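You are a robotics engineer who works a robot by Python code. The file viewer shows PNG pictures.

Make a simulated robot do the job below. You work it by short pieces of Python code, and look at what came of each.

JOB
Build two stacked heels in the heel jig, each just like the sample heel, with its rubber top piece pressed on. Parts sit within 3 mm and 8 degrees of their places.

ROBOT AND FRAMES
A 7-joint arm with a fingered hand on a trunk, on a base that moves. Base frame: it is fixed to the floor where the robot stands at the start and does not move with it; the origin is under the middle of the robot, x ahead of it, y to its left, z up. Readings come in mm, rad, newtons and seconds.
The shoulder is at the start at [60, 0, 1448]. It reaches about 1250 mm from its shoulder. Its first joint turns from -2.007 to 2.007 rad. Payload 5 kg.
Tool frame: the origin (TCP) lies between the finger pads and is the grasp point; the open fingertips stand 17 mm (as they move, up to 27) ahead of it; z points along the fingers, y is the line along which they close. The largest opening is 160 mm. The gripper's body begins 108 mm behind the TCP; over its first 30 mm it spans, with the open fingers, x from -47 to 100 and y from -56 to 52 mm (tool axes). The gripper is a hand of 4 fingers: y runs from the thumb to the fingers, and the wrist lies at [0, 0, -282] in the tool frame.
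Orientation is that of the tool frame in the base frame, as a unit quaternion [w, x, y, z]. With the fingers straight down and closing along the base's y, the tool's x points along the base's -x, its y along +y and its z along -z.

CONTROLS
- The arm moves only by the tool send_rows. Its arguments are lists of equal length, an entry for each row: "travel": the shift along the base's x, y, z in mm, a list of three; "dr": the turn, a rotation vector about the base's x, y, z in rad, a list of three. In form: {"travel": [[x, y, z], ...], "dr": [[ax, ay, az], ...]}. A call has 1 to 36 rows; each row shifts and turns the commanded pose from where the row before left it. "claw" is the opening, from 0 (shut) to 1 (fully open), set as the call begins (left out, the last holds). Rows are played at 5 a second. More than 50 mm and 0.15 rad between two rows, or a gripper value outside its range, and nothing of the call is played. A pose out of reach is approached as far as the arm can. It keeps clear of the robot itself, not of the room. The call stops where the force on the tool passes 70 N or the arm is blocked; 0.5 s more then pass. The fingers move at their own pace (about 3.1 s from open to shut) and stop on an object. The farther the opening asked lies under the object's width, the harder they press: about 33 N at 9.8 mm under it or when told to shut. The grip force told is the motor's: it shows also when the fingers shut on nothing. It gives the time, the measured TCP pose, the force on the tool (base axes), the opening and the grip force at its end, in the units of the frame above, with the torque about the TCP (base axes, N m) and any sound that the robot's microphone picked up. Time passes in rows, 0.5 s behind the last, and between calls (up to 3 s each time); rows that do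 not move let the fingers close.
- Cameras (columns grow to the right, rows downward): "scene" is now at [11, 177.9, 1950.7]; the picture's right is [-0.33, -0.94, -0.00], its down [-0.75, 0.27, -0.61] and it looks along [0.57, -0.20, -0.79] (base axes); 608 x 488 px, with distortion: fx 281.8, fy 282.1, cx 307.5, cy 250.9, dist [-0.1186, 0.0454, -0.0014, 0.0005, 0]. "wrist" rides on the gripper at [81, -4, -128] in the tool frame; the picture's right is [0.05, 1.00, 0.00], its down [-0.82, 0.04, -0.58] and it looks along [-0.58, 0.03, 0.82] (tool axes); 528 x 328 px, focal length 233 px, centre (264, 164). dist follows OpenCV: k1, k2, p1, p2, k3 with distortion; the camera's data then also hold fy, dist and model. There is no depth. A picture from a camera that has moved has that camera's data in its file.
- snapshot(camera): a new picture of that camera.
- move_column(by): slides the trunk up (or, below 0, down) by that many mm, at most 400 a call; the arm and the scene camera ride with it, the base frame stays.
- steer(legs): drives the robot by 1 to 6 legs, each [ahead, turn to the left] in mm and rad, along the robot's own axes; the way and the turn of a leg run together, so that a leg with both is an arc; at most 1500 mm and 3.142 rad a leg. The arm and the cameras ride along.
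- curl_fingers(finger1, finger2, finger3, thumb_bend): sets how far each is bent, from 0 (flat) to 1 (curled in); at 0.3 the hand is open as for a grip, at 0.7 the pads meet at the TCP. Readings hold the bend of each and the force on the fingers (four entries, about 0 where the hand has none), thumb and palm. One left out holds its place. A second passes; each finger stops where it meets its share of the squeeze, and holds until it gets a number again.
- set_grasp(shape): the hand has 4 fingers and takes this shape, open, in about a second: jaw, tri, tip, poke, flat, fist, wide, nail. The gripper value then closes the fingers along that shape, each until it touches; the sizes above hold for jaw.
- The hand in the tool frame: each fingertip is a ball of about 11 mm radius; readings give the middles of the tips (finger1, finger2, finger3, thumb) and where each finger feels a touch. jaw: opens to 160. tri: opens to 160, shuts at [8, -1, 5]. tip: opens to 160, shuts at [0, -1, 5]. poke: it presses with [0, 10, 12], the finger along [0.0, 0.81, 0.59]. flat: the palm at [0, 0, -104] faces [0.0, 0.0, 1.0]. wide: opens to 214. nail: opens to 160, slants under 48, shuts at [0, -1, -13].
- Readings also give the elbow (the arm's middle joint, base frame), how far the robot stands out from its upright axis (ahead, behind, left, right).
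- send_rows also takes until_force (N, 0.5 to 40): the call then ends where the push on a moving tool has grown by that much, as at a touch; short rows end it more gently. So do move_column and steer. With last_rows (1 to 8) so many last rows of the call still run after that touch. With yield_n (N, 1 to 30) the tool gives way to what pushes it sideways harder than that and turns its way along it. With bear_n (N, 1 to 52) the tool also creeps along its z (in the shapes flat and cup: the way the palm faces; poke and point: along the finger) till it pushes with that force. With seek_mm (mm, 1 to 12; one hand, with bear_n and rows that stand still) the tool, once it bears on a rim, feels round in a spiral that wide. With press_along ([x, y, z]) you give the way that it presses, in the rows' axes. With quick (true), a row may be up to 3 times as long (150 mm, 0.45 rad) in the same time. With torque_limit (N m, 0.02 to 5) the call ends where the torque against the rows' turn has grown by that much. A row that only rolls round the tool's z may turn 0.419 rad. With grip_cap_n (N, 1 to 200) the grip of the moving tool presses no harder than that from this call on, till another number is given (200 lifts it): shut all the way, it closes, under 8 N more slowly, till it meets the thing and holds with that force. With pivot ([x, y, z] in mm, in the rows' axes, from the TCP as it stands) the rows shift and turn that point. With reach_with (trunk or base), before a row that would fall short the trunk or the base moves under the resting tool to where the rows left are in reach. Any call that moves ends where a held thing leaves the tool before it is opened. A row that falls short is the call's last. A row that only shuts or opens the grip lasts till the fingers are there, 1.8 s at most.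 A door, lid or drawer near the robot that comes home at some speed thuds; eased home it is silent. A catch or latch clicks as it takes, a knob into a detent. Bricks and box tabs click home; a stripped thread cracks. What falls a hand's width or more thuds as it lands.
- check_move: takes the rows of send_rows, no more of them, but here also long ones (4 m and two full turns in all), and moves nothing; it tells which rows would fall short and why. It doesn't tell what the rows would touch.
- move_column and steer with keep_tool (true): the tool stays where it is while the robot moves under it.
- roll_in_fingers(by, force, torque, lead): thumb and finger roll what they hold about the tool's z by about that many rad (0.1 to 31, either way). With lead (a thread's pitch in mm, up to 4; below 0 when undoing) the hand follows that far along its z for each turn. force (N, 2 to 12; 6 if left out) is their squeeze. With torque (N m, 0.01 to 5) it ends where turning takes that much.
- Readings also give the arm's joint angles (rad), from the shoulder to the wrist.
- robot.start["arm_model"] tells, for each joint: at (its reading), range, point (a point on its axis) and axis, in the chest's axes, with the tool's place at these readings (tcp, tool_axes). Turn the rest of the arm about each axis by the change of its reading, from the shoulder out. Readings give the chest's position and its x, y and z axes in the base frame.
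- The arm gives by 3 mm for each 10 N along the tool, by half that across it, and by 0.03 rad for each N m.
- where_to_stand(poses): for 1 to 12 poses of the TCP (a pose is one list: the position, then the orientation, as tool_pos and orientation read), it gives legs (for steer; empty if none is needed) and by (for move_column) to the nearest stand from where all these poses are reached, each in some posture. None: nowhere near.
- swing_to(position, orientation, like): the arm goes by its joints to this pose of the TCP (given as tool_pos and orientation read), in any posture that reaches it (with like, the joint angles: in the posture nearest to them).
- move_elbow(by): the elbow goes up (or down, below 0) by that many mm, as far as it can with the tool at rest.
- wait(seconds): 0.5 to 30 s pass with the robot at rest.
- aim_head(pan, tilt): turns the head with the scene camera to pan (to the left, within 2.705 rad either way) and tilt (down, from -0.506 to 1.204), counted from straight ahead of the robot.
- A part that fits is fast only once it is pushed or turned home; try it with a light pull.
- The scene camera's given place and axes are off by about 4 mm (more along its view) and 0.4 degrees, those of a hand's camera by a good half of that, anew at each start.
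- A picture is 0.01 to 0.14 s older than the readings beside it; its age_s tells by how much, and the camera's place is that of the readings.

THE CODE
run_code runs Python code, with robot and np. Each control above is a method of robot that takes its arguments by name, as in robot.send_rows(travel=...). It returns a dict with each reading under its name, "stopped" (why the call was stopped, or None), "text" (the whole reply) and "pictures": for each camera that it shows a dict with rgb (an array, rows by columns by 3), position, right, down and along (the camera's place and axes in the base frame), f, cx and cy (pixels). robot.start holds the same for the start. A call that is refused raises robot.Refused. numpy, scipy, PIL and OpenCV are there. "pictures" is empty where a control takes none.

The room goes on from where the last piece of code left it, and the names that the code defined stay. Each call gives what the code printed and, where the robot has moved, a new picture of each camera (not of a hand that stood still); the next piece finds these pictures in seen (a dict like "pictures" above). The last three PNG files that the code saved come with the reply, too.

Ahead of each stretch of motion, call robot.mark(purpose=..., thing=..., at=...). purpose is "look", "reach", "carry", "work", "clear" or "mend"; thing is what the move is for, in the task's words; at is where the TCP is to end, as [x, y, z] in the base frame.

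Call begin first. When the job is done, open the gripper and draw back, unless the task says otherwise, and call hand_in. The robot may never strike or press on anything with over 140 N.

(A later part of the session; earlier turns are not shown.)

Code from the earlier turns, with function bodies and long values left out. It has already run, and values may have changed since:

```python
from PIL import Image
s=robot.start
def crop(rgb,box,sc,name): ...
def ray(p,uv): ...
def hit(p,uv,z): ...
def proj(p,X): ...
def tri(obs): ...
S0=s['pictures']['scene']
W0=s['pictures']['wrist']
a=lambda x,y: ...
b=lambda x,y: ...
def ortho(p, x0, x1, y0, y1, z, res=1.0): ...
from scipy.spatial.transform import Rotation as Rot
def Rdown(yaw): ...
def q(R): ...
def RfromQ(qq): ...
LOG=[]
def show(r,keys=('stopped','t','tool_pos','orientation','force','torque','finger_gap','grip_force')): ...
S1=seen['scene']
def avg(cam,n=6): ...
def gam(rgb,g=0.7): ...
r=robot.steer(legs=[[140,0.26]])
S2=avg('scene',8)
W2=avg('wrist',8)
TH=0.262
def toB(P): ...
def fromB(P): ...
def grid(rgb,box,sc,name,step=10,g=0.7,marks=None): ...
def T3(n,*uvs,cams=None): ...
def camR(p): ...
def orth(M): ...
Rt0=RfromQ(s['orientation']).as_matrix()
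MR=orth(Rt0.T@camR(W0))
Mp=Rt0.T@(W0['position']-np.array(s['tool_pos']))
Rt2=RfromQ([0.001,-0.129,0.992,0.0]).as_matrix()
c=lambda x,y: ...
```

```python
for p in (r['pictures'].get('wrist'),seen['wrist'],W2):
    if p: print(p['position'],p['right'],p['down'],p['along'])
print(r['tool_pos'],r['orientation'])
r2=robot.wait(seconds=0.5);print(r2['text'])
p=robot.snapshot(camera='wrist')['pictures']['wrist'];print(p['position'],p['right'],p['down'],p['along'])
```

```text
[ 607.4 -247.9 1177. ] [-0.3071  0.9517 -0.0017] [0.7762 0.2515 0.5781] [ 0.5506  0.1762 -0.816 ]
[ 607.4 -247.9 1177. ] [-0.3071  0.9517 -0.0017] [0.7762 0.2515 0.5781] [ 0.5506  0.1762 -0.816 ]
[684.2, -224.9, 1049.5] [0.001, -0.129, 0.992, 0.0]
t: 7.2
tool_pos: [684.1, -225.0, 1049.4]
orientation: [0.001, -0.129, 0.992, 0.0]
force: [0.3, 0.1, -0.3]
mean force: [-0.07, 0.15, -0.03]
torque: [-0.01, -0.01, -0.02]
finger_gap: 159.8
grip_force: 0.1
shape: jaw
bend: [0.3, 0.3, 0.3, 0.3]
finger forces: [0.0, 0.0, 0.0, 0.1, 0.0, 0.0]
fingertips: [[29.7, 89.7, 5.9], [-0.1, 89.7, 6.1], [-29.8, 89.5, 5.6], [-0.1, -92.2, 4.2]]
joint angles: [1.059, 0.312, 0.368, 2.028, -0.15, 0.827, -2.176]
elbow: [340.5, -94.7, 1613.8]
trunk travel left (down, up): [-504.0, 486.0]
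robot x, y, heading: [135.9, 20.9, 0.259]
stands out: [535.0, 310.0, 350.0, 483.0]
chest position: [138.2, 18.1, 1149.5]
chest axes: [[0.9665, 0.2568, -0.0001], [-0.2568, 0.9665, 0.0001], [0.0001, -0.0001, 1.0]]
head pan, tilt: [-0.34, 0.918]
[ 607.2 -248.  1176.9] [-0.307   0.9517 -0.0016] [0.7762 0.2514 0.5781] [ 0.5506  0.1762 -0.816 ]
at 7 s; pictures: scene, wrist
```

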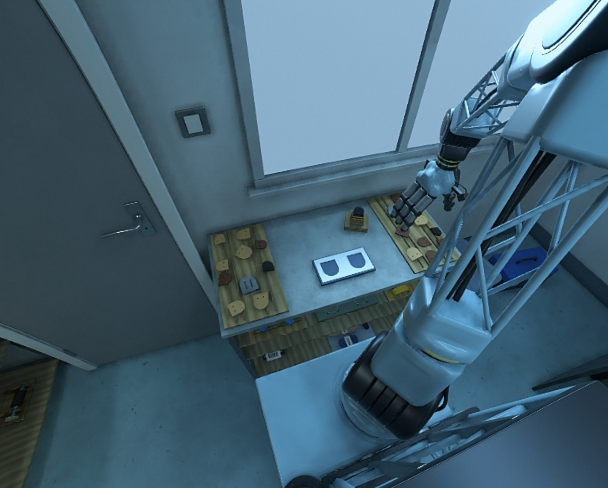

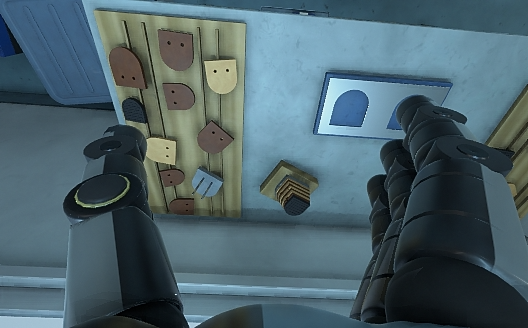

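```python
from scipy.spatial.transform import Slerp
from scipy.interpolate import CubicSpline, PchipInterpolator
ST={'r':r2}
VIEWS=[]
CMD={'p':np.array(r2['tool_pos'],float),'R':RfromQ(r2['orientation'])}
def note(r):
    ST['r']=r;LOG.append({k:v for k,v in r.items() if k not in('pictures',)});return r
def cur(): return np.array(ST['r']['tool_pos'],float),RfromQ(ST['r']['orientation'])
def look(n=6,cam='wrist',name=None):
    p=avg(cam,n);p['tp'],p['tR']=cur();p['name']=name;p['tips']=np.array(ST['r']['fingertips']);p['gap']=ST['r']['finger_gap']
    if cam=='wrist':VIEWS.append(p)
    return p
def RB(yaw,lean=0,leandir=np.pi):
    """tool down; yaw in the bench frame (0: camera on the robot's side); lean: the wrist goes toward bench direction leandir"""
    a_=leandir+TH; d=np.array([np.cos(a_),np.sin(a_),0]);ax=np.cross([0,0,1],d)
    return Rot.from_rotvec(ax*lean)*Rdown(yaw+TH)
def plan(way,p0=None,R0=None,vmax=46,wmax=0.14,acc=14,smooth=True):
    """way: list of (pos,Rot); corners are rounded; returns rows"""
    p0=CMD['p'] if p0 is None else p0;R0=CMD['R'] if R0 is None else R0
    P=[np.array(p0,float)]+[np.array(w[0],float) for w in way];Rs=[R0]+[w[1] for w in way]
    L=np.array([max(np.linalg.norm(P[i+1]-P[i]),(Rs[i+1]*Rs[i].inv()).magnitude()*vmax/wmax,1e-3) for i in range(len(way))])
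    S=np.r_[0,np.cumsum(L)];sl=Slerp(S,Rot.concatenate(Rs));P=np.array(P)
    fp=PchipInterpolator(S,P) if (smooth and len(way)>1) else (lambda t:np.stack([np.interp(t,S,P[:,k]) for k in range(3)],-1))
    tt=np.linspace(0,S[-1],600);PP=fp(tt);RR=sl(tt)
    ds=np.maximum(np.linalg.norm(np.diff(PP,axis=0),axis=1),(RR[1:]*RR[:-1].inv()).magnitude()*vmax/wmax)+1e-9
    SS=np.r_[0,np.cumsum(ds)];tot=SS[-1]
    n=1
    while True:
        v=np.minimum(vmax,acc*np.minimum(np.arange(1,n+1),np.arange(n,0,-1)))
        if v.sum()>=tot:break
        n+=1
    ss=np.r_[0,np.cumsum(v)]*tot/v.sum();t=np.clip(np.interp(ss,SS,tt),0,S[-1])
    PP=fp(t);RR=sl(t)
    return np.diff(PP,axis=0),(RR[1:]*RR[:-1].inv()).as_rotvec(),PP,RR
def send(tr,dr,**kw):
    tr=np.array(tr,float).reshape(-1,3);dr=np.array(dr,float).reshape(-1,3)
    for i in range(0,len(tr),36):
        r=note(robot.send_rows(travel=tr[i:i+36].tolist(),dr=dr[i:i+36].tolist(),**kw))
        if r['stopped']:
            CMD['p'],CMD['R']=cur();print('STOPPED',r['stopped']);return r
        for a_,b_ in zip(tr[i:i+36],dr[i:i+36]):
            CMD['p']=CMD['p']+a_;CMD['R']=Rot.from_rotvec(b_)*CMD['R']
        kw.pop('claw',None)
    return r
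def go(way,vmax=46,acc=14,smooth=True,**kw):
    tr,dr,_,_=plan(way,vmax=vmax,acc=acc,wmax=0.14,smooth=smooth)
    r=send(tr,dr,**kw);rep();return r
def rep():
    r=ST['r'];p,R=cur()
    print('B',toB(p).round(1),'err',toB(p-CMD['p']).round(1),(R*CMD['R'].inv()).as_rotvec().round(3),'F',r['force'],'gap',r['finger_gap'],'grip',r['grip_force'],'j',r['joint angles'],r.get('sound',''))
def chk(way):
    tr,dr,_,_=plan(way)
    if len(tr)>36:
        k=2;tr=np.add.reduceat(tr,np.arange(0,len(tr),k));dr=np.array([ (Rot.from_rotvec(dr[min(i+1,len(dr)-1)]*(i+1<len(dr)))*Rot.from_rotvec(dr[i])).as_rotvec() for i in range(0,len(dr),k)])
    print(robot.check_move(travel=tr.tolist(),dr=dr.tolist())['text'])
print(toB(hit(W2,[c(548,835),c(665,907),c(560,975)],785)).round(1))
print('sample',toB(hit(W2,[(250+x/12-.5,150+y/12-.5) for x,y in[(392,190),(830,415),(130,505)]],780)).round(1))
chk([(fromB([740,-490,900]),RB(-0.3))])
chk([(fromB([860,-510,800]),RB(-0.6))])
```

```text
[[ 813.1 -517.7  785. ]
 [ 849.4 -471.2  785. ]
 [ 891.9 -520.9  785. ]]
sample [[ 804.9 -345.2  780. ]
 [ 851.7 -259.5  780. ]
 [ 880.6 -387.8  780. ]]
every row is in reach
fingertips at the last pose, as now bent (base frame): [[816.0, -190.0, 894.0], [846.0, -191.0, 894.0], [876.0, -192.0, 894.0], [839.0, -373.0, 896.0]]
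every row is in reach
fingertips at the last pose, as now bent (base frame): [[964.0, -174.0, 794.0], [993.0, -184.0, 794.0], [1021.0, -194.0, 794.0], [933.0, -356.0, 796.0]]
at 7 s; pictures: scene, wrist
```

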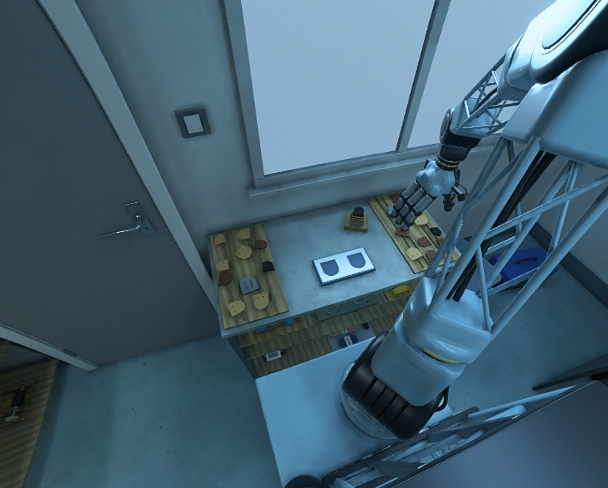

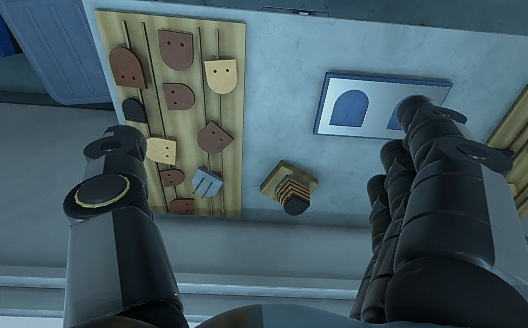

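```python
W2=look(8,name='W2')
robot.mark(purpose="reach",thing="right heel plate with two pins",at=fromB([856,-514,785]).tolist())
r=note(robot.set_grasp(shape='tip'));print(r['fingertips'],r['bend'],r['finger_gap'])
r=go([(fromB([700,-470,935]),RB(-0.25))])
W3=look(8,name='W3');crop(gam(W3['rgb']),(0,0,528,328),2.6,'a.png')
print(W3['tR'].inv().apply(W3['position']-W3['tp']),(W3['tR'].as_matrix().T@camR(W3)).round(4))
```

```text
[[29.7, 124.2, -14.0], [-0.1, 89.7, 6.1], [-30.5, 124.3, -14.8], [-0.1, -92.7, 4.4]] [0.03, 0.3, 0.03, 0.28] 159.8
B [ 701.1 -469.3  933.8] err [ 1.1  0.7 -1.2] [ 0.002  0.002 -0.002] F [-0.3, -1.2, 0.4] gap 159.8 grip 0.0 j [0.915, 0.651, 0.25, 1.759, -0.215, 0.763, -1.878] 
[  81.39509543   -3.23007949 -128.64503498] [[ 0.0499 -0.8147 -0.5779]
 [ 0.9988  0.0401  0.0296]
 [-0.001  -0.5786  0.8155]]
at 10 s; pictures: scene, wrist, a.png
```

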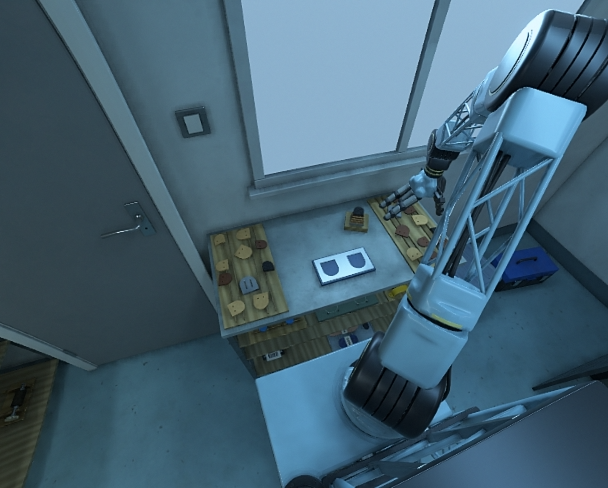

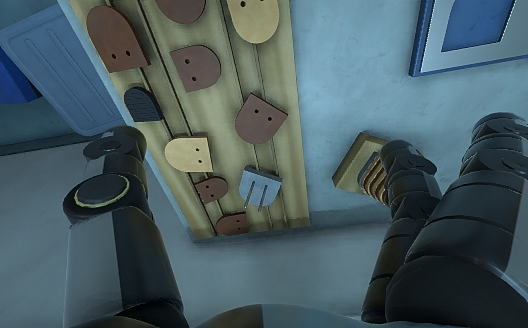

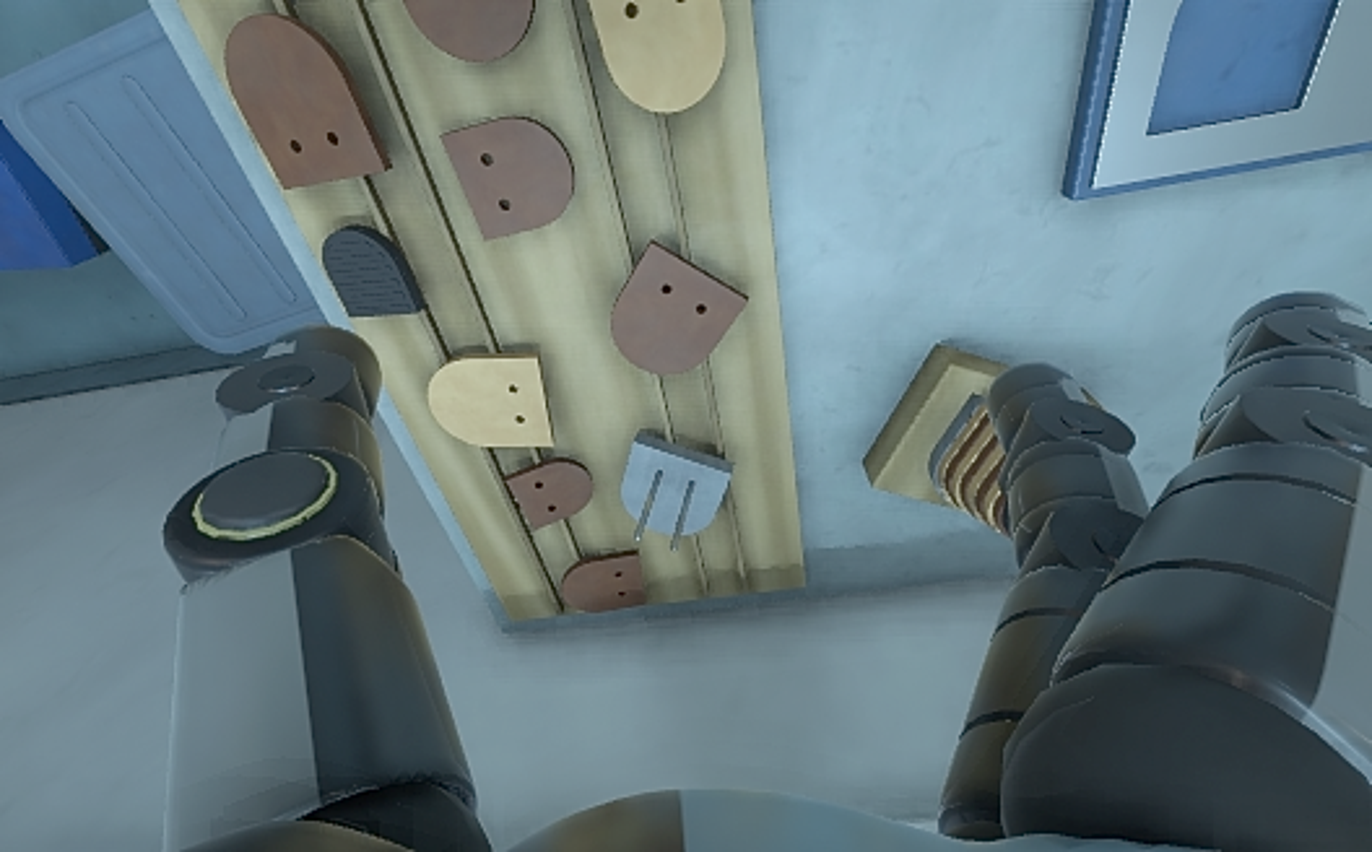

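```python
from scipy.optimize import least_squares
from scipy.ndimage import map_coordinates, gaussian_filter1d
from PIL import ImageDraw
# part frame: origin = middle between the holes on the top face; +x toward the breast (straight edge); z up
def outline(w,l,d,n=60,k=1.0):
    """w width, l length, d breast distance; back is an ellipse with semi axis k*w/2. returns pts, outward normals"""
    a_=k*w/2;xc=d-l+a_
    nb=n//4;ns=n//7;na=n-nb-2*ns
    tb=np.linspace(-.42,.42,nb);ts=np.linspace(.15,.95,ns);ta=np.linspace(np.pi/2+.04,1.5*np.pi-.04,na)
    P=[np.c_[np.full(nb,d),tb*w],np.c_[d+(xc-d)*ts,np.full(ns,w/2)],np.c_[xc+a_*np.cos(ta),w/2*np.sin(ta)],np.c_[d+(xc-d)*ts[::-1],np.full(ns,-w/2)]]
    na_=np.c_[np.cos(ta)/k,np.sin(ta)];na_/=np.linalg.norm(na_,axis=1,keepdims=True)
    N=[np.tile([1.,0],(nb,1)),np.tile([0,1.],(ns,1)),na_,np.tile([0,-1.],(ns,1))]
    P=np.vstack(P);N=np.vstack(N);z=np.zeros((len(P),1))
    return np.hstack([P,z]),np.hstack([N,z])
GEO={'sp':20.,'k':1.0}
def holesL(sp=None):
    sp=sp or GEO['sp'];return np.array([[0,sp/2,0],[0,-sp/2,0]])
def pR(x): return Rot.from_euler('z',x[3])*Rot.from_rotvec([x[4],x[5],0])   # x: X,Y,Z,yaw,rx,ry,w,l,d
def pW(x,L): return pR(x).apply(L)+x[:3]
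PARTS={}
def init(name,kind,p,c1,c2,apex,z,dd=16):
    A,B_,C=hit(p,[c1,c2,apex],z);m=(A+B_)/2;e=(B_-A)/np.linalg.norm(B_-A);n=np.array([e[1],-e[0],0])
    if n@(m-C)<0:n=-n
    PARTS[name]={'kind':kind,'x':np.r_[m-n*dd,np.arctan2(n[1],n[0]),0,0,np.linalg.norm(B_-A),n@(m-C),dd],'on':True}
init('Rb1','brown',W2,c(340,149),c(514,171),c(445,353),771)
init('Rt1','tan',W2,c(572,306),c(729,296),c(660,470),777)
init('Rb2','brown',W2,c(362,417),c(392,549),c(525,487),771)
init('Rb3','brown',W2,c(128,424),c(279,444),c(145,236),776)
init('Rb4','brown',W2,c(609,603),c(719,695),c(560,745),779)
init('Rr','rub',W2,c(177,598),c(277,614),c(200,490),776)
init('Rb5','brown',W2,c(346,860),c(372,937),c(473,882),779)
init('Rb6','brown',W2,c(520,994),c(520,1072),c(396,1033),779)
e=lambda x,y:np.array([x/2.6-.5,y/2.6-.5])
init('Rt2','tan',W3,e(540,358),e(553,446),e(428,402),779)
init('Rp','plate',W3,e(636,442),e(732,472),e(665,533),785)
def draw(p,box=None,sc=3,name='a.png',names=None,extra=None,g=0.7):
    box=box or (0,0,p['rgb'].shape[1],p['rgb'].shape[0])
    cam=p.get('cam',p)
    ms=[]
    for n,P in PARTS.items():
        if (names and n not in names) or (not names and not P['on']):continue
        x=P['x'];L,_=outline(*x[6:9],k=GEO['k']);X=pW(x,np.vstack([L,holesL()]))
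        if ((X-cam['position'])@cam['along']).min()>20: ms.append(proj(cam,X))
    if extra is not None: ms+=list(extra)
    return grid(p['rgb'],box,sc,name,step=20,marks=ms,g=g)
for n,P in PARTS.items():print(n,toB(P['x'][:3]).round(1),round(np.degrees(P['x'][3]-TH)),P['x'][6:].round(1))
draw(W3,(70,0,320,250),4.5,'a.png');draw(W2,(90,0,270,225),5,'b.png')
```

```text
Rb1 [ 585.8 -531.6  771. ] -184 [52.  56.3 16. ]
Rt1 [ 621.1 -462.6  777. ] -174 [50.5 54.2 16. ]
Rb2 [ 671.8 -549.4  771. ] -88 [47.5 52.1 16. ]
Rb3 [ 639.6 -617.7  776. ] -5 [49.7 60.7 16. ]
Rb4 [ 739.8 -476.5  779. ] 137 [53.9 62.6 16. ]
Rr [ 703.7 -626.1  776. ] -7 [35.8 44.2 16. ]
Rb5 [ 855.7 -590.2  779. ] -87 [43.4 51.9 16. ]
Rb6 [ 934.7 -561.9  779. ] 83 [53.4 58.6 16. ]
Rt2 [ 783.2 -581.   779. ] 78 [58.2 65.7 16. ]
Rp [ 847.6 -505.6  785. ] 147 [59.9 61.7 16. ]
at 10 s; pictures: a.png, b.png
```

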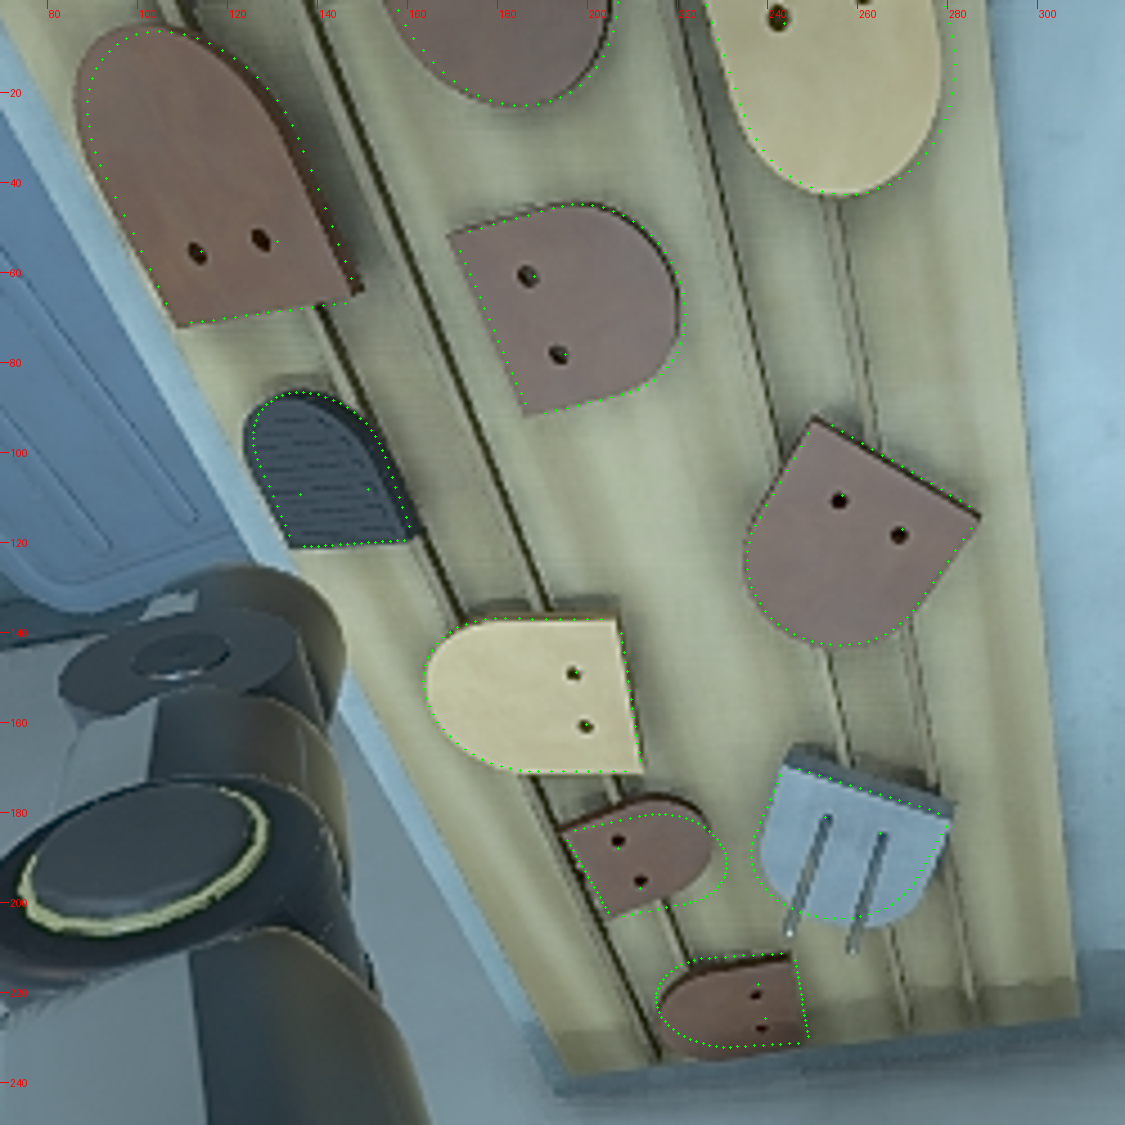

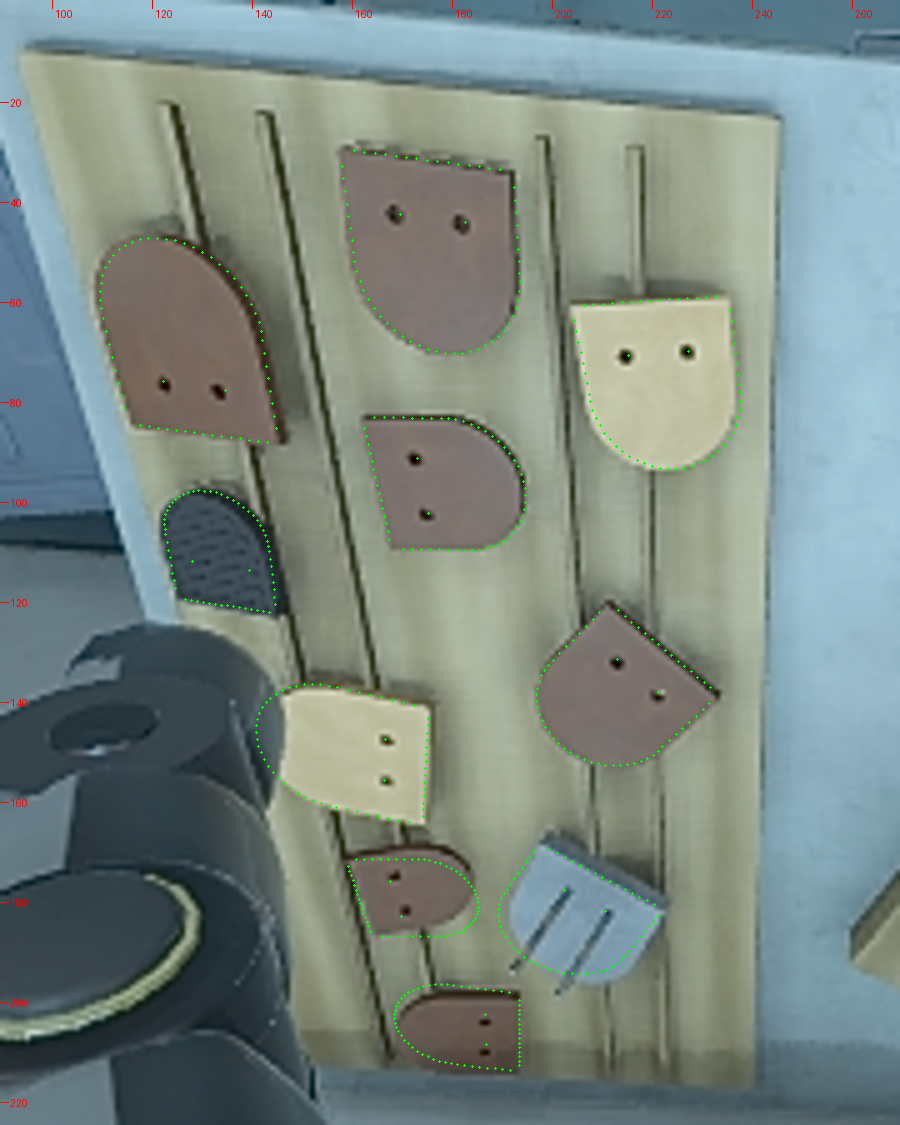

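```python
W0['tp'],W0['tR']=np.array(s['tool_pos']),RfromQ(s['orientation']);W0['name']='W0';VIEWS.insert(0,W0)
NOM={}
def setnom():
    NOM['p']=np.mean([v['tR'].inv().apply(v['position']-v['tp']) for v in VIEWS],0)
    NOM['R']=Rot.concatenate([v['tR'].inv()*Rot.from_matrix(orth(camR(v))) for v in VIEWS]).mean()
setnom();print(NOM['p'],NOM['R'].as_matrix().round(4))
HE={'p':NOM['p'].copy(),'R':NOM['R'],'x':np.zeros(7)}
def prior(v):
    R2=Rot.from_matrix(orth(camR(v)))*NOM['R'].inv()
    Rm=Rot.concatenate([R2,v['tR']]).mean()
    p2=v['position']-Rm.apply(NOM['p'])
    v['p0']=(p2+v['tp'])/2;v['R0']=Rm;v.setdefault('dx',np.zeros(6))
def toolpose(v,dx=None):
    dx=v['dx'] if dx is None else dx
    return v['p0']+dx[:3],Rot.from_rotvec(dx[3:])*v['R0']
def mkcam(tp,tR,h=None):
    h=HE['x'] if h is None else h
    M=(tR*Rot.from_rotvec(h[3:6])*HE['R']).as_matrix()
    return {'position':tp+tR.apply(HE['p']+h[:3]),'right':M[:,0],'down':M[:,1],'along':M[:,2],'f':233.4+h[6],'cx':263.5,'cy':163.5}
def vcam(v,dx=None,h=None): return mkcam(*toolpose(v,dx),h)
def upd():
    for v in VIEWS: prior(v);v['cam']=vcam(v)
upd()
def samp(img,uv):
    sh=uv.shape[:-1];uv=uv.reshape(-1,2)
    return np.stack([map_coordinates(img[...,k],[uv[:,1],uv[:,0]],order=1,mode='nearest') for k in range(3)],-1).reshape(*sh,3)
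def fimg(v):
    if 'F' not in v: v['F']=v['rgb'].astype(np.float32)
    return v['F']
def inimg(uv,m=4): return (uv[...,0]>m)&(uv[...,0]<527-m)&(uv[...,1]>m)&(uv[...,1]<327-m)
def topcol(img,cam,x,kind):
    L,_=outline(*x[6:9]);cen=L.mean(0);uv=proj(cam,pW(x,np.vstack([cen+(L-cen)*.8,cen+(L-cen)*.5])));ok=inimg(uv)
    if ok.sum()<15:return None
    C=samp(img,uv[ok])
    if kind=='tan':good=(C[:,0]>C[:,2]*1.08)&(C[:,0]>85)
    elif kind=='brown':good=(C[:,0]>C[:,1]*1.06)&(C[:,0]>45)
    elif kind=='plate':good=(C[:,2]>C[:,0]*1.15)&(C[:,2]>110)
    else: good=(C.sum(1)<200)&(C[:,2]>C[:,0]*1.1)
    if good.sum()<15:return None
    return np.median(C[good],0)
def edges(img,cam,L,N,x,col,rng=2.5,tol=0.2,thr=5):
    X=pW(x,L);T=np.cross([0,0,1],N)
    uv=proj(cam,X);t=proj(cam,pW(x,L+T*.5))-uv;t/=np.linalg.norm(t,axis=1,keepdims=True)
    n=np.c_[t[:,1],-t[:,0]];n*=np.sign(((proj(cam,pW(x,L+N*.5))-uv)*n).sum(1))[:,None]
    ss=np.arange(-rng-3,rng+2.01,.25)
    pr=np.mean([samp(img,uv[:,None]+ss[None,:,None]*n[:,None]+o*t[:,None]) for o in(-1,-.5,0,.5,1)],0)
    g=np.linalg.norm(gaussian_filter1d(pr,2,axis=1,order=1),axis=2)*4
    out=[]
    for i in np.where(inimg(uv,5))[0]:
        gi=g[i];pk=[j for j in range(11,len(ss)-7) if gi[j]>=gi[j-1] and gi[j]>gi[j+1] and gi[j]>thr]
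        if not pk:continue
        mx=max(gi[j] for j in pk)
        for j in pk:
            if gi[j]<.45*mx:continue
            cin=pr[i,j-11:j-7].mean(0)
            if np.linalg.norm(cin-col)>tol*np.linalg.norm(col)+4:continue
            o=.5*(gi[j-1]-gi[j+1])/(gi[j-1]-2*gi[j]+gi[j+1])
            out.append((i,*(uv[i]+n[i]*(ss[j]+o*.25)),*n[i]));break
    return np.array(out).reshape(-1,5)
def findholes(img,cam,x,col,rng=2.5):
    out=[]
    for i,h in enumerate(holesL()):
        uv=proj(cam,pW(x,h[None]))[0]
        if not inimg(uv,8):continue
        J=np.stack([proj(cam,pW(x,(h+d_)[None]))[0]-uv for d_ in([1,0,0],[0,1,0])],1)
        rad=np.sqrt(abs(np.linalg.det(J)));gx=np.arange(-7,7.01,.2);G=np.stack(np.meshgrid(gx,gx),-1);rr=np.linalg.norm(G,axis=-1)
        cen=uv.copy();ok=True
        for it in range(4):
            UV=cen+G@J.T;C=samp(img,UV)
            ring=(rr>4.8)&(rr<6.3);bg=np.median(C[ring],0)
            D=np.linalg.norm(C-bg,axis=-1);win=rr<(min(6.5,3.2+rng/rad) if it==0 else 3.0+1/rad)
            mx=D[win].max()
            if mx<.25*np.linalg.norm(bg) or np.linalg.norm(bg-col)>.25*np.linalg.norm(col):ok=False;break
            wgt=np.clip((D/mx-.28)/.25,0,1)*win
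            cen=(UV*wgt[...,None]).sum((0,1))/wgt.sum()
        if ok and np.percentile(D[ring],92)<.4*mx: out.append((i,*cen,np.sqrt(wgt.sum()*.04/np.pi)))
    return np.array(out).reshape(-1,4)
NS=84
def detect(v,n,rng=2.5):
    P=PARTS[n];x=P['x'];cam=v['cam'];img=fimg(v)
    v.setdefault('obs',{}).pop(n,None)
    if ((x[:3]-cam['position'])@cam['along'])<60:return
    col=topcol(img,cam,x,P['kind'])
    if col is None:return
    L,N=outline(*x[6:9],n=NS)
    E=edges(img,cam,L,N,x,col,rng,tol=.3 if P['kind']=='rub' else .2)
    H=findholes(img,cam,x,col,rng) if P['kind'] in('tan','brown') else np.zeros((0,4))
    if len(E)>=15:v['obs'][n]=(E,H)
def resid(cam,x,ob):
    E,H=ob;L,_=outline(*x[6:9],n=NS)
    uv=proj(cam,pW(x,np.vstack([L,holesL()])))
    r=((uv[E[:,0].astype(int)]-E[:,1:3])*E[:,3:5]).sum(1)/.45
    rh=(uv[NS+H[:,0].astype(int)]-H[:,1:3]).ravel()/.2
    return np.r_[r,rh]
PTS={}   # point landmarks: name -> X ; observations in v['pobs'][name]=(uv,sigma)
SP=np.array([.6,.6,.6,.0016,.0016,.0016]);SH=np.array([2,2,2.5,.004,.004,.004,.5])
def BA(views=None,names=None,he=True,its=4,cams=True,verbose=False):
    views=VIEWS if views is None else views
    names=[n for n in (names or PARTS) if any(n in v.get('obs',{}) for v in views)]
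    pn=[n for n in PTS if any(n in v.get('pobs',{}) for v in views)] if cams else []
    nv=len(views);oP=7+6*nv;oX=oP+9*len(names);nn=oX+3*len(pn)
    eps6=np.array([.01]*3+[1e-5]*3);eps7=np.r_[eps6,.01];eps9=np.r_[eps6,.01,.01,.01]
    for it in range(its):
        A=np.zeros((nn,nn));b_=np.zeros(nn);cost=0;cnt=0
        def add(idx,J,r,rob=True):
            w=1/(1+(r/1.5)**2)**2 if rob else np.ones(len(r))
            if rob and it==0 and its>2: w=1/(1+(r/3)**2)
            A[np.ix_(idx,idx)]+=J.T@(J*w[:,None]);b_[idx]-=J.T@(w*r)
        add(np.arange(7),np.diag(1/SH*(1 if he else 1e5)),HE['x']/SH*(1 if he else 0),False)
        for k,v in enumerate(views):
            iv=7+6*k+np.arange(6);sp=SP*v.get('loose',1)
            add(iv,np.diag(1/sp*(1 if cams else 1e5)),v['dx']/sp*(1 if cams else 0),False)
            c0=vcam(v);cs=[vcam(v,h=HE['x']+np.eye(7)[j]*eps7[j]) for j in range(7)]+[vcam(v,dx=v['dx']+np.eye(6)[j]*eps6[j]) for j in range(6)]
            ec=np.r_[eps7,eps6]
            for m,n in enumerate(names):
                if n not in v.get('obs',{}):continue
                x=PARTS[n]['x'];ob=v['obs'][n];r0=resid(c0,x,ob)
                J=np.stack([(resid(c_,x,ob)-r0)/ec[j] for j,c_ in enumerate(cs)]+[(resid(c0,x+np.eye(9)[j]*eps9[j],ob)-r0)/eps9[j] for j in range(9)],1)
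                add(np.r_[np.arange(7),iv,oP+9*m+np.arange(9)],J,r0);cost+=np.minimum(r0**2,9).sum();cnt+=len(r0)
            for m,n in enumerate(pn):
                if n not in v.get('pobs',{}):continue
                uv,sg=v['pobs'][n];X=PTS[n];f_=lambda c_,X:(proj(c_,X)[0]-uv)/sg;r0=f_(c0,X)
                J=np.stack([(f_(c_,X)-r0)/ec[j] for j,c_ in enumerate(cs)]+[(f_(c0,X+np.eye(3)[j]*.01)-r0)/.01 for j in range(3)],1)
                add(np.r_[np.arange(7),iv,oX+3*m+np.arange(3)],J,r0)
        for m,n in enumerate(names):
            P=PARTS[n];x=P['x'];mu=x.copy();sg=np.array([30,30,30,.5,.2,.2,10,10,5.]);mu[4:6]=0
            for j,(val,sd) in P.get('pri',{}).items():mu[j]=val;sg[j]=sd
            add(oP+9*m+np.arange(9),np.diag(1/sg),(x-mu)/sg,False)
        for m,n in enumerate(pn): add(oX+3*m+np.arange(3),np.eye(3)/30,np.zeros(3),False)
        d=np.linalg.solve(A,b_)
        HE['x']=HE['x']+d[:7]
        for k,v in enumerate(views):v['dx']=v['dx']+d[7+6*k:13+6*k]
        for m,n in enumerate(names):PARTS[n]['x']=PARTS[n]['x']+d[oP+9*m:oP+9*m+9]
        for m,n in enumerate(pn):PTS[n]=PTS[n]+d[oX+3*m:oX+3*m+3]
    C=np.sqrt(np.diag(np.linalg.inv(A)))
    if he:HE['sd']=C[:7]
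    for m,n in enumerate(names):PARTS[n]['sd']=C[oP+9*m:oP+9*m+9]
    for v in VIEWS:v['cam']=vcam(v)
    if verbose:print('rms',np.sqrt(cost/max(cnt,1)).round(2),cnt,'HE',HE['x'].round(4),HE['sd'].round(4))
def table(names=None):
    for n in names or PARTS:
        P=PARTS[n];x=P['x'];nb=toB(pR(x).apply([0,0,1]))
        print(n.ljust(4),toB(x[:3]).round(1),'yaw',round((np.degrees(x[3]-TH)+180)%360-180,1),'tilt rx,ry',np.degrees(x[4:6]).round(1),'wld',x[6:].round(1),'sd',P.get('sd',np.zeros(9))[[2,6]].round(2),np.degrees(P.get('sd',np.zeros(9))[4:6]).round(1))
PARTS['Rb5']['x'][:3]+=fromB([-6,-4,0])
for n in('Rp','Rr'):PARTS[n]['pri']={8:(16,.01)}
for rng in(5,4,3,2.5,2):
    for v in VIEWS:
        for n in PARTS:detect(v,n,rng)
    BA(verbose=True)
table()
for v in VIEWS:print(v['dx'].round(4),{n:(len(o[0]),o[1][:,3].round(1).tolist()) for n,o in v['obs'].items()})
draw(W3,(70,0,320,250),4.5,'a.png');draw(W2,(90,0,270,225),5,'b.png')
```

```text
[  80.88898503   -3.51013742 -128.16772398] [[ 5.220e-02 -8.151e-01 -5.770e-01]
 [ 9.986e-01  4.290e-02  2.970e-02]
 [ 5.000e-04 -5.778e-01  8.162e-01]]
rms 1.0 2417 HE [ 0.502  -0.2174  0.0238  0.0008  0.0011  0.0018 -0.0589] [1.7239e+00 1.7159e+00 2.4188e+00 3.1000e-03 2.4000e-03 2.4000e-03
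 4.5800e-01]
rms 0.85 2450 HE [ 6.859e-01 -4.175e-01  1.830e-02  5.000e-04  1.000e-03  9.000e-04
 -5.720e-02] [1.7227e+00 1.7132e+00 2.4188e+00 3.1000e-03 2.4000e-03 2.4000e-03
 4.5720e-01]
rms 0.76 2436 HE [ 6.536e-01 -2.895e-01  1.710e-02  5.000e-04  9.000e-04  1.000e-03
 -5.720e-02] [1.7224e+00 1.7137e+00 2.4187e+00 3.1000e-03 2.4000e-03 2.4000e-03
 4.5710e-01]
rms 0.72 2437 HE [ 6.581e-01 -2.799e-01  1.680e-02  5.000e-04  8.000e-04  1.000e-03
 -5.900e-02] [1.7223e+00 1.7136e+00 2.4187e+00 3.1000e-03 2.4000e-03 2.4000e-03
 4.5710e-01]
rms 0.69 2437 HE [ 7.132e-01 -3.626e-01  1.760e-02  4.000e-04  8.000e-04  9.000e-04
 -6.260e-02] [1.7222e+00 1.7134e+00 2.4187e+00 3.1000e-03 2.4000e-03 2.4000e-03
 4.5710e-01]
Rb1  [ 585.  -533.1  774.1] yaw 175.2 tilt rx,ry [-1.   0.5] wld [51.5 55.9 15.5] sd [2.6  0.36] [0.9 0.7]
Rt1  [ 620.2 -463.5  780.1] yaw -176.7 tilt rx,ry [14.1 -0.5] wld [49.5 53.8 16.1] sd [2.6  0.25] [0.9 0.7]
Rb2  [ 670.8 -550.1  774.1] yaw -88.0 tilt rx,ry [0.4 0.7] wld [46.7 51.4 16.1] sd [2.64 0.24] [0.6 0.8]
Rb3  [ 638.7 -618.2  779.3] yaw -0.6 tilt rx,ry [11.1  0.1] wld [55.5 61.8 16. ] sd [2.65 0.55] [0.6 0.4]
Rb4  [ 739.8 -477.1  781.7] yaw 136.9 tilt rx,ry [-0.3 -0. ] wld [55.2 61.8 15.9] sd [2.68 0.31] [0.6 0.8]
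Rr   [ 702.4 -626.5  780.4] yaw -2.3 tilt rx,ry [12.3 -0. ] wld [41.3 43.4 16. ] sd [2.71 0.75] [1.1 0.7]
Rb5  [ 848.2 -586.8  783.9] yaw -91.1 tilt rx,ry [ -2.  -18.2] wld [44.4 46.8 16.2] sd [2.83 0.77] [0.9 0.7]
Rb6  [ 941.4 -564.6  777.6] yaw 81.2 tilt rx,ry [ 2. 11.] wld [53.7 58.7 16. ] sd [3.01 1.53] [1.1 0.7]
Rt2  [ 781.4 -580.   782.5] yaw 79.2 tilt rx,ry [-1.2 -0.2] wld [57.2 64.  16.1] sd [2.74 0.62] [0.7 0.5]
Rp   [ 846.9 -504.   786.7] yaw 153.3 tilt rx,ry [-10.2  -3.7] wld [59.7 65.9 16. ] sd [2.84 0.31] [0.5 1.1]
[-0.0301 -0.0069 -0.0573  0.     -0.0003 -0.0007] {'Rb1': (84, [2.6, 2.4]), 'Rt1': (84, [2.5, 2.7]), 'Rb2': (84, [2.6, 2.3]), 'Rb3': (84, [2.1, 2.2]), 'Rb4': (84, [2.4, 2.5]), 'Rr': (83, []), 'Rb5': (84, [2.5, 2.8]), 'Rb6': (74, [2.7, 2.5]), 'Rt2': (84, [2.6, 2.5]), 'Rp': (79, [])}
[ 1.607e-01 -2.377e-01  1.784e-01 -8.000e-04  9.000e-04  2.000e-04] {'Rb1': (84, [2.4, 2.5]), 'Rt1': (84, [2.3, 2.3]), 'Rb2': (84, [2.3, 2.3]), 'Rb3': (84, [2.5, 2.3]), 'Rb4': (84, [2.5, 2.3]), 'Rr': (83, []), 'Rb5': (84, [2.4, 2.3]), 'Rb6': (65, [2.4, 2.4]), 'Rt2': (71, [2.4, 2.4]), 'Rp': (81, [])}
[-0.1307  0.2446 -0.1209  0.0005 -0.0008  0.0003] {'Rb1': (30, []), 'Rt1': (47, []), 'Rb2': (84, [2.4, 2.5]), 'Rb3': (84, [2.5, 2.5]), 'Rb4': (84, [2.4, 2.5]), 'Rr': (84, []), 'Rb5': (84, [2.4, 2.4]), 'Rb6': (60, [2.5, 2.3]), 'Rt2': (84, [2.3, 2.4]), 'Rp': (80, [])}
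at 10 s; pictures: a.png, b.png
```

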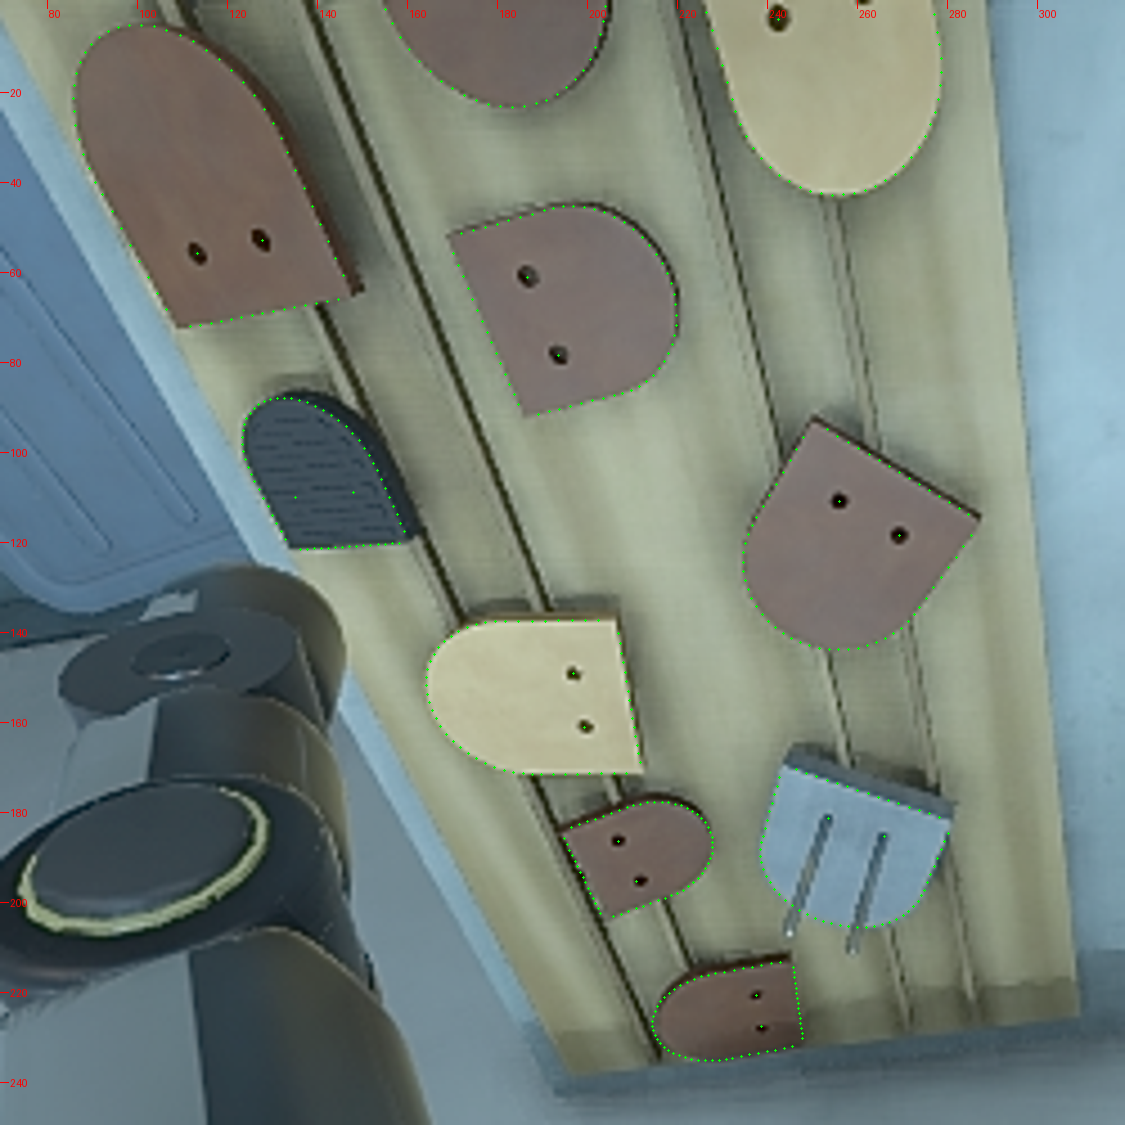

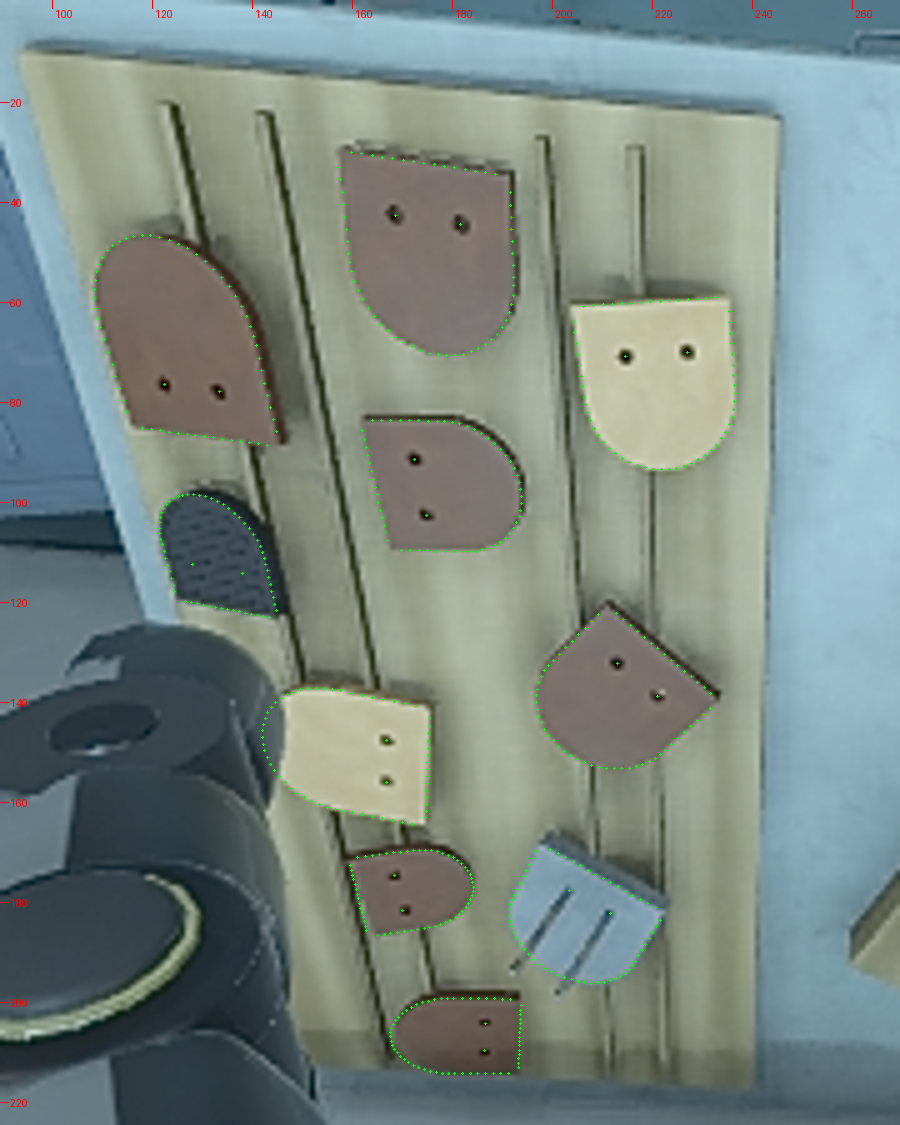

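```python
np.set_printoptions(suppress=True,linewidth=170)
C2=W2['cam'];C3=W3['cam'];C0=W0['cam']
for z in (774,776,778):
    print(z,toB(hit(C2,[c(168,103),c(265,113),c(543,137),c(636,146),c(390,1055),c(432,990),c(612,1060),c(665,1060)],z))[:,:2].round(1).tolist())
T3('tray',b(657,122),c(778,120),cams=(C0,C2));T3('tray',b(146,198),c(20,52),cams=(C0,C2))
f=lambda x,y:np.array([70+x/4.5-.5,y/4.5-.5])
T3('tray far',b(703,690),c(752,1087),f(1078,1013),cams=(C0,C2,C3))
T3('tip1',b(541,684),c(512,970),f(789,935),cams=(C0,C2,C3));T3('tip2',b(578,700),c(558,993),f(852,950),cams=(C0,C2,C3))
g_=lambda x,y:(250+x/12-.5,150+y/12-.5)
T3('ped top',b(773,600),g_(130,505),e(872,485),cams=(C0,C2,C3));T3('ped bot',b(770,572),g_(120,435),e(864,462),cams=(C0,C2,C3))
init('Sr','rub',C2,g_(520,557),g_(718,657),g_(468,765),850);PARTS['Sr']['pri']={8:(16,.01),4:(0,.001),5:(0,.001),6:(41.3,.2),7:(43.6,.2)}
for rng in(3,2,2):
    detect(W2,'Sr',rng);BA(names=['Sr'],views=[W2],he=False,cams=False)
table(['Sr'])
draw(W2,(250,150,330,225),12,'a.png')
grid(W3['rgb'],(325,120,400,215),11,'b.png');
```

```text
774 [[557.5, -604.7], [558.6, -576.6], [560.8, -494.9], [561.8, -467.2], [960.3, -614.9], [914.9, -586.8], [958.2, -505.5], [956.9, -479.2]]
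776 [[557.3, -603.7], [558.4, -575.8], [560.6, -494.4], [561.6, -466.9], [958.1, -613.8], [912.9, -585.8], [956.0, -504.9], [954.7, -478.8]]
778 [[557.1, -602.6], [558.3, -574.9], [560.4, -493.9], [561.4, -466.5], [955.9, -612.7], [911.0, -584.9], [953.9, -504.4], [952.5, -478.4]]
tray [ 553.5 -424.8  766.7] 0.13
tray [ 547.2 -648.4  765.9] 0.21
tray far [ 976.5 -437.   771.9] 0.31
tip1 [ 842.2 -523.7  836.6] 0.58
tip2 [ 844.7 -504.8  845.4] 0.46
ped top [ 884.5 -389.6  776.7] 0.76
ped bot [ 876.3 -390.4  764.5] 0.14
Sr   [ 851.5 -317.1  849.9] yaw 150.5 tilt rx,ry [0. 0.] wld [41.2 43.7 16. ] sd [2.22 0.19] [0.1 0.1]
at 10 s; pictures: a.png, b.png
```

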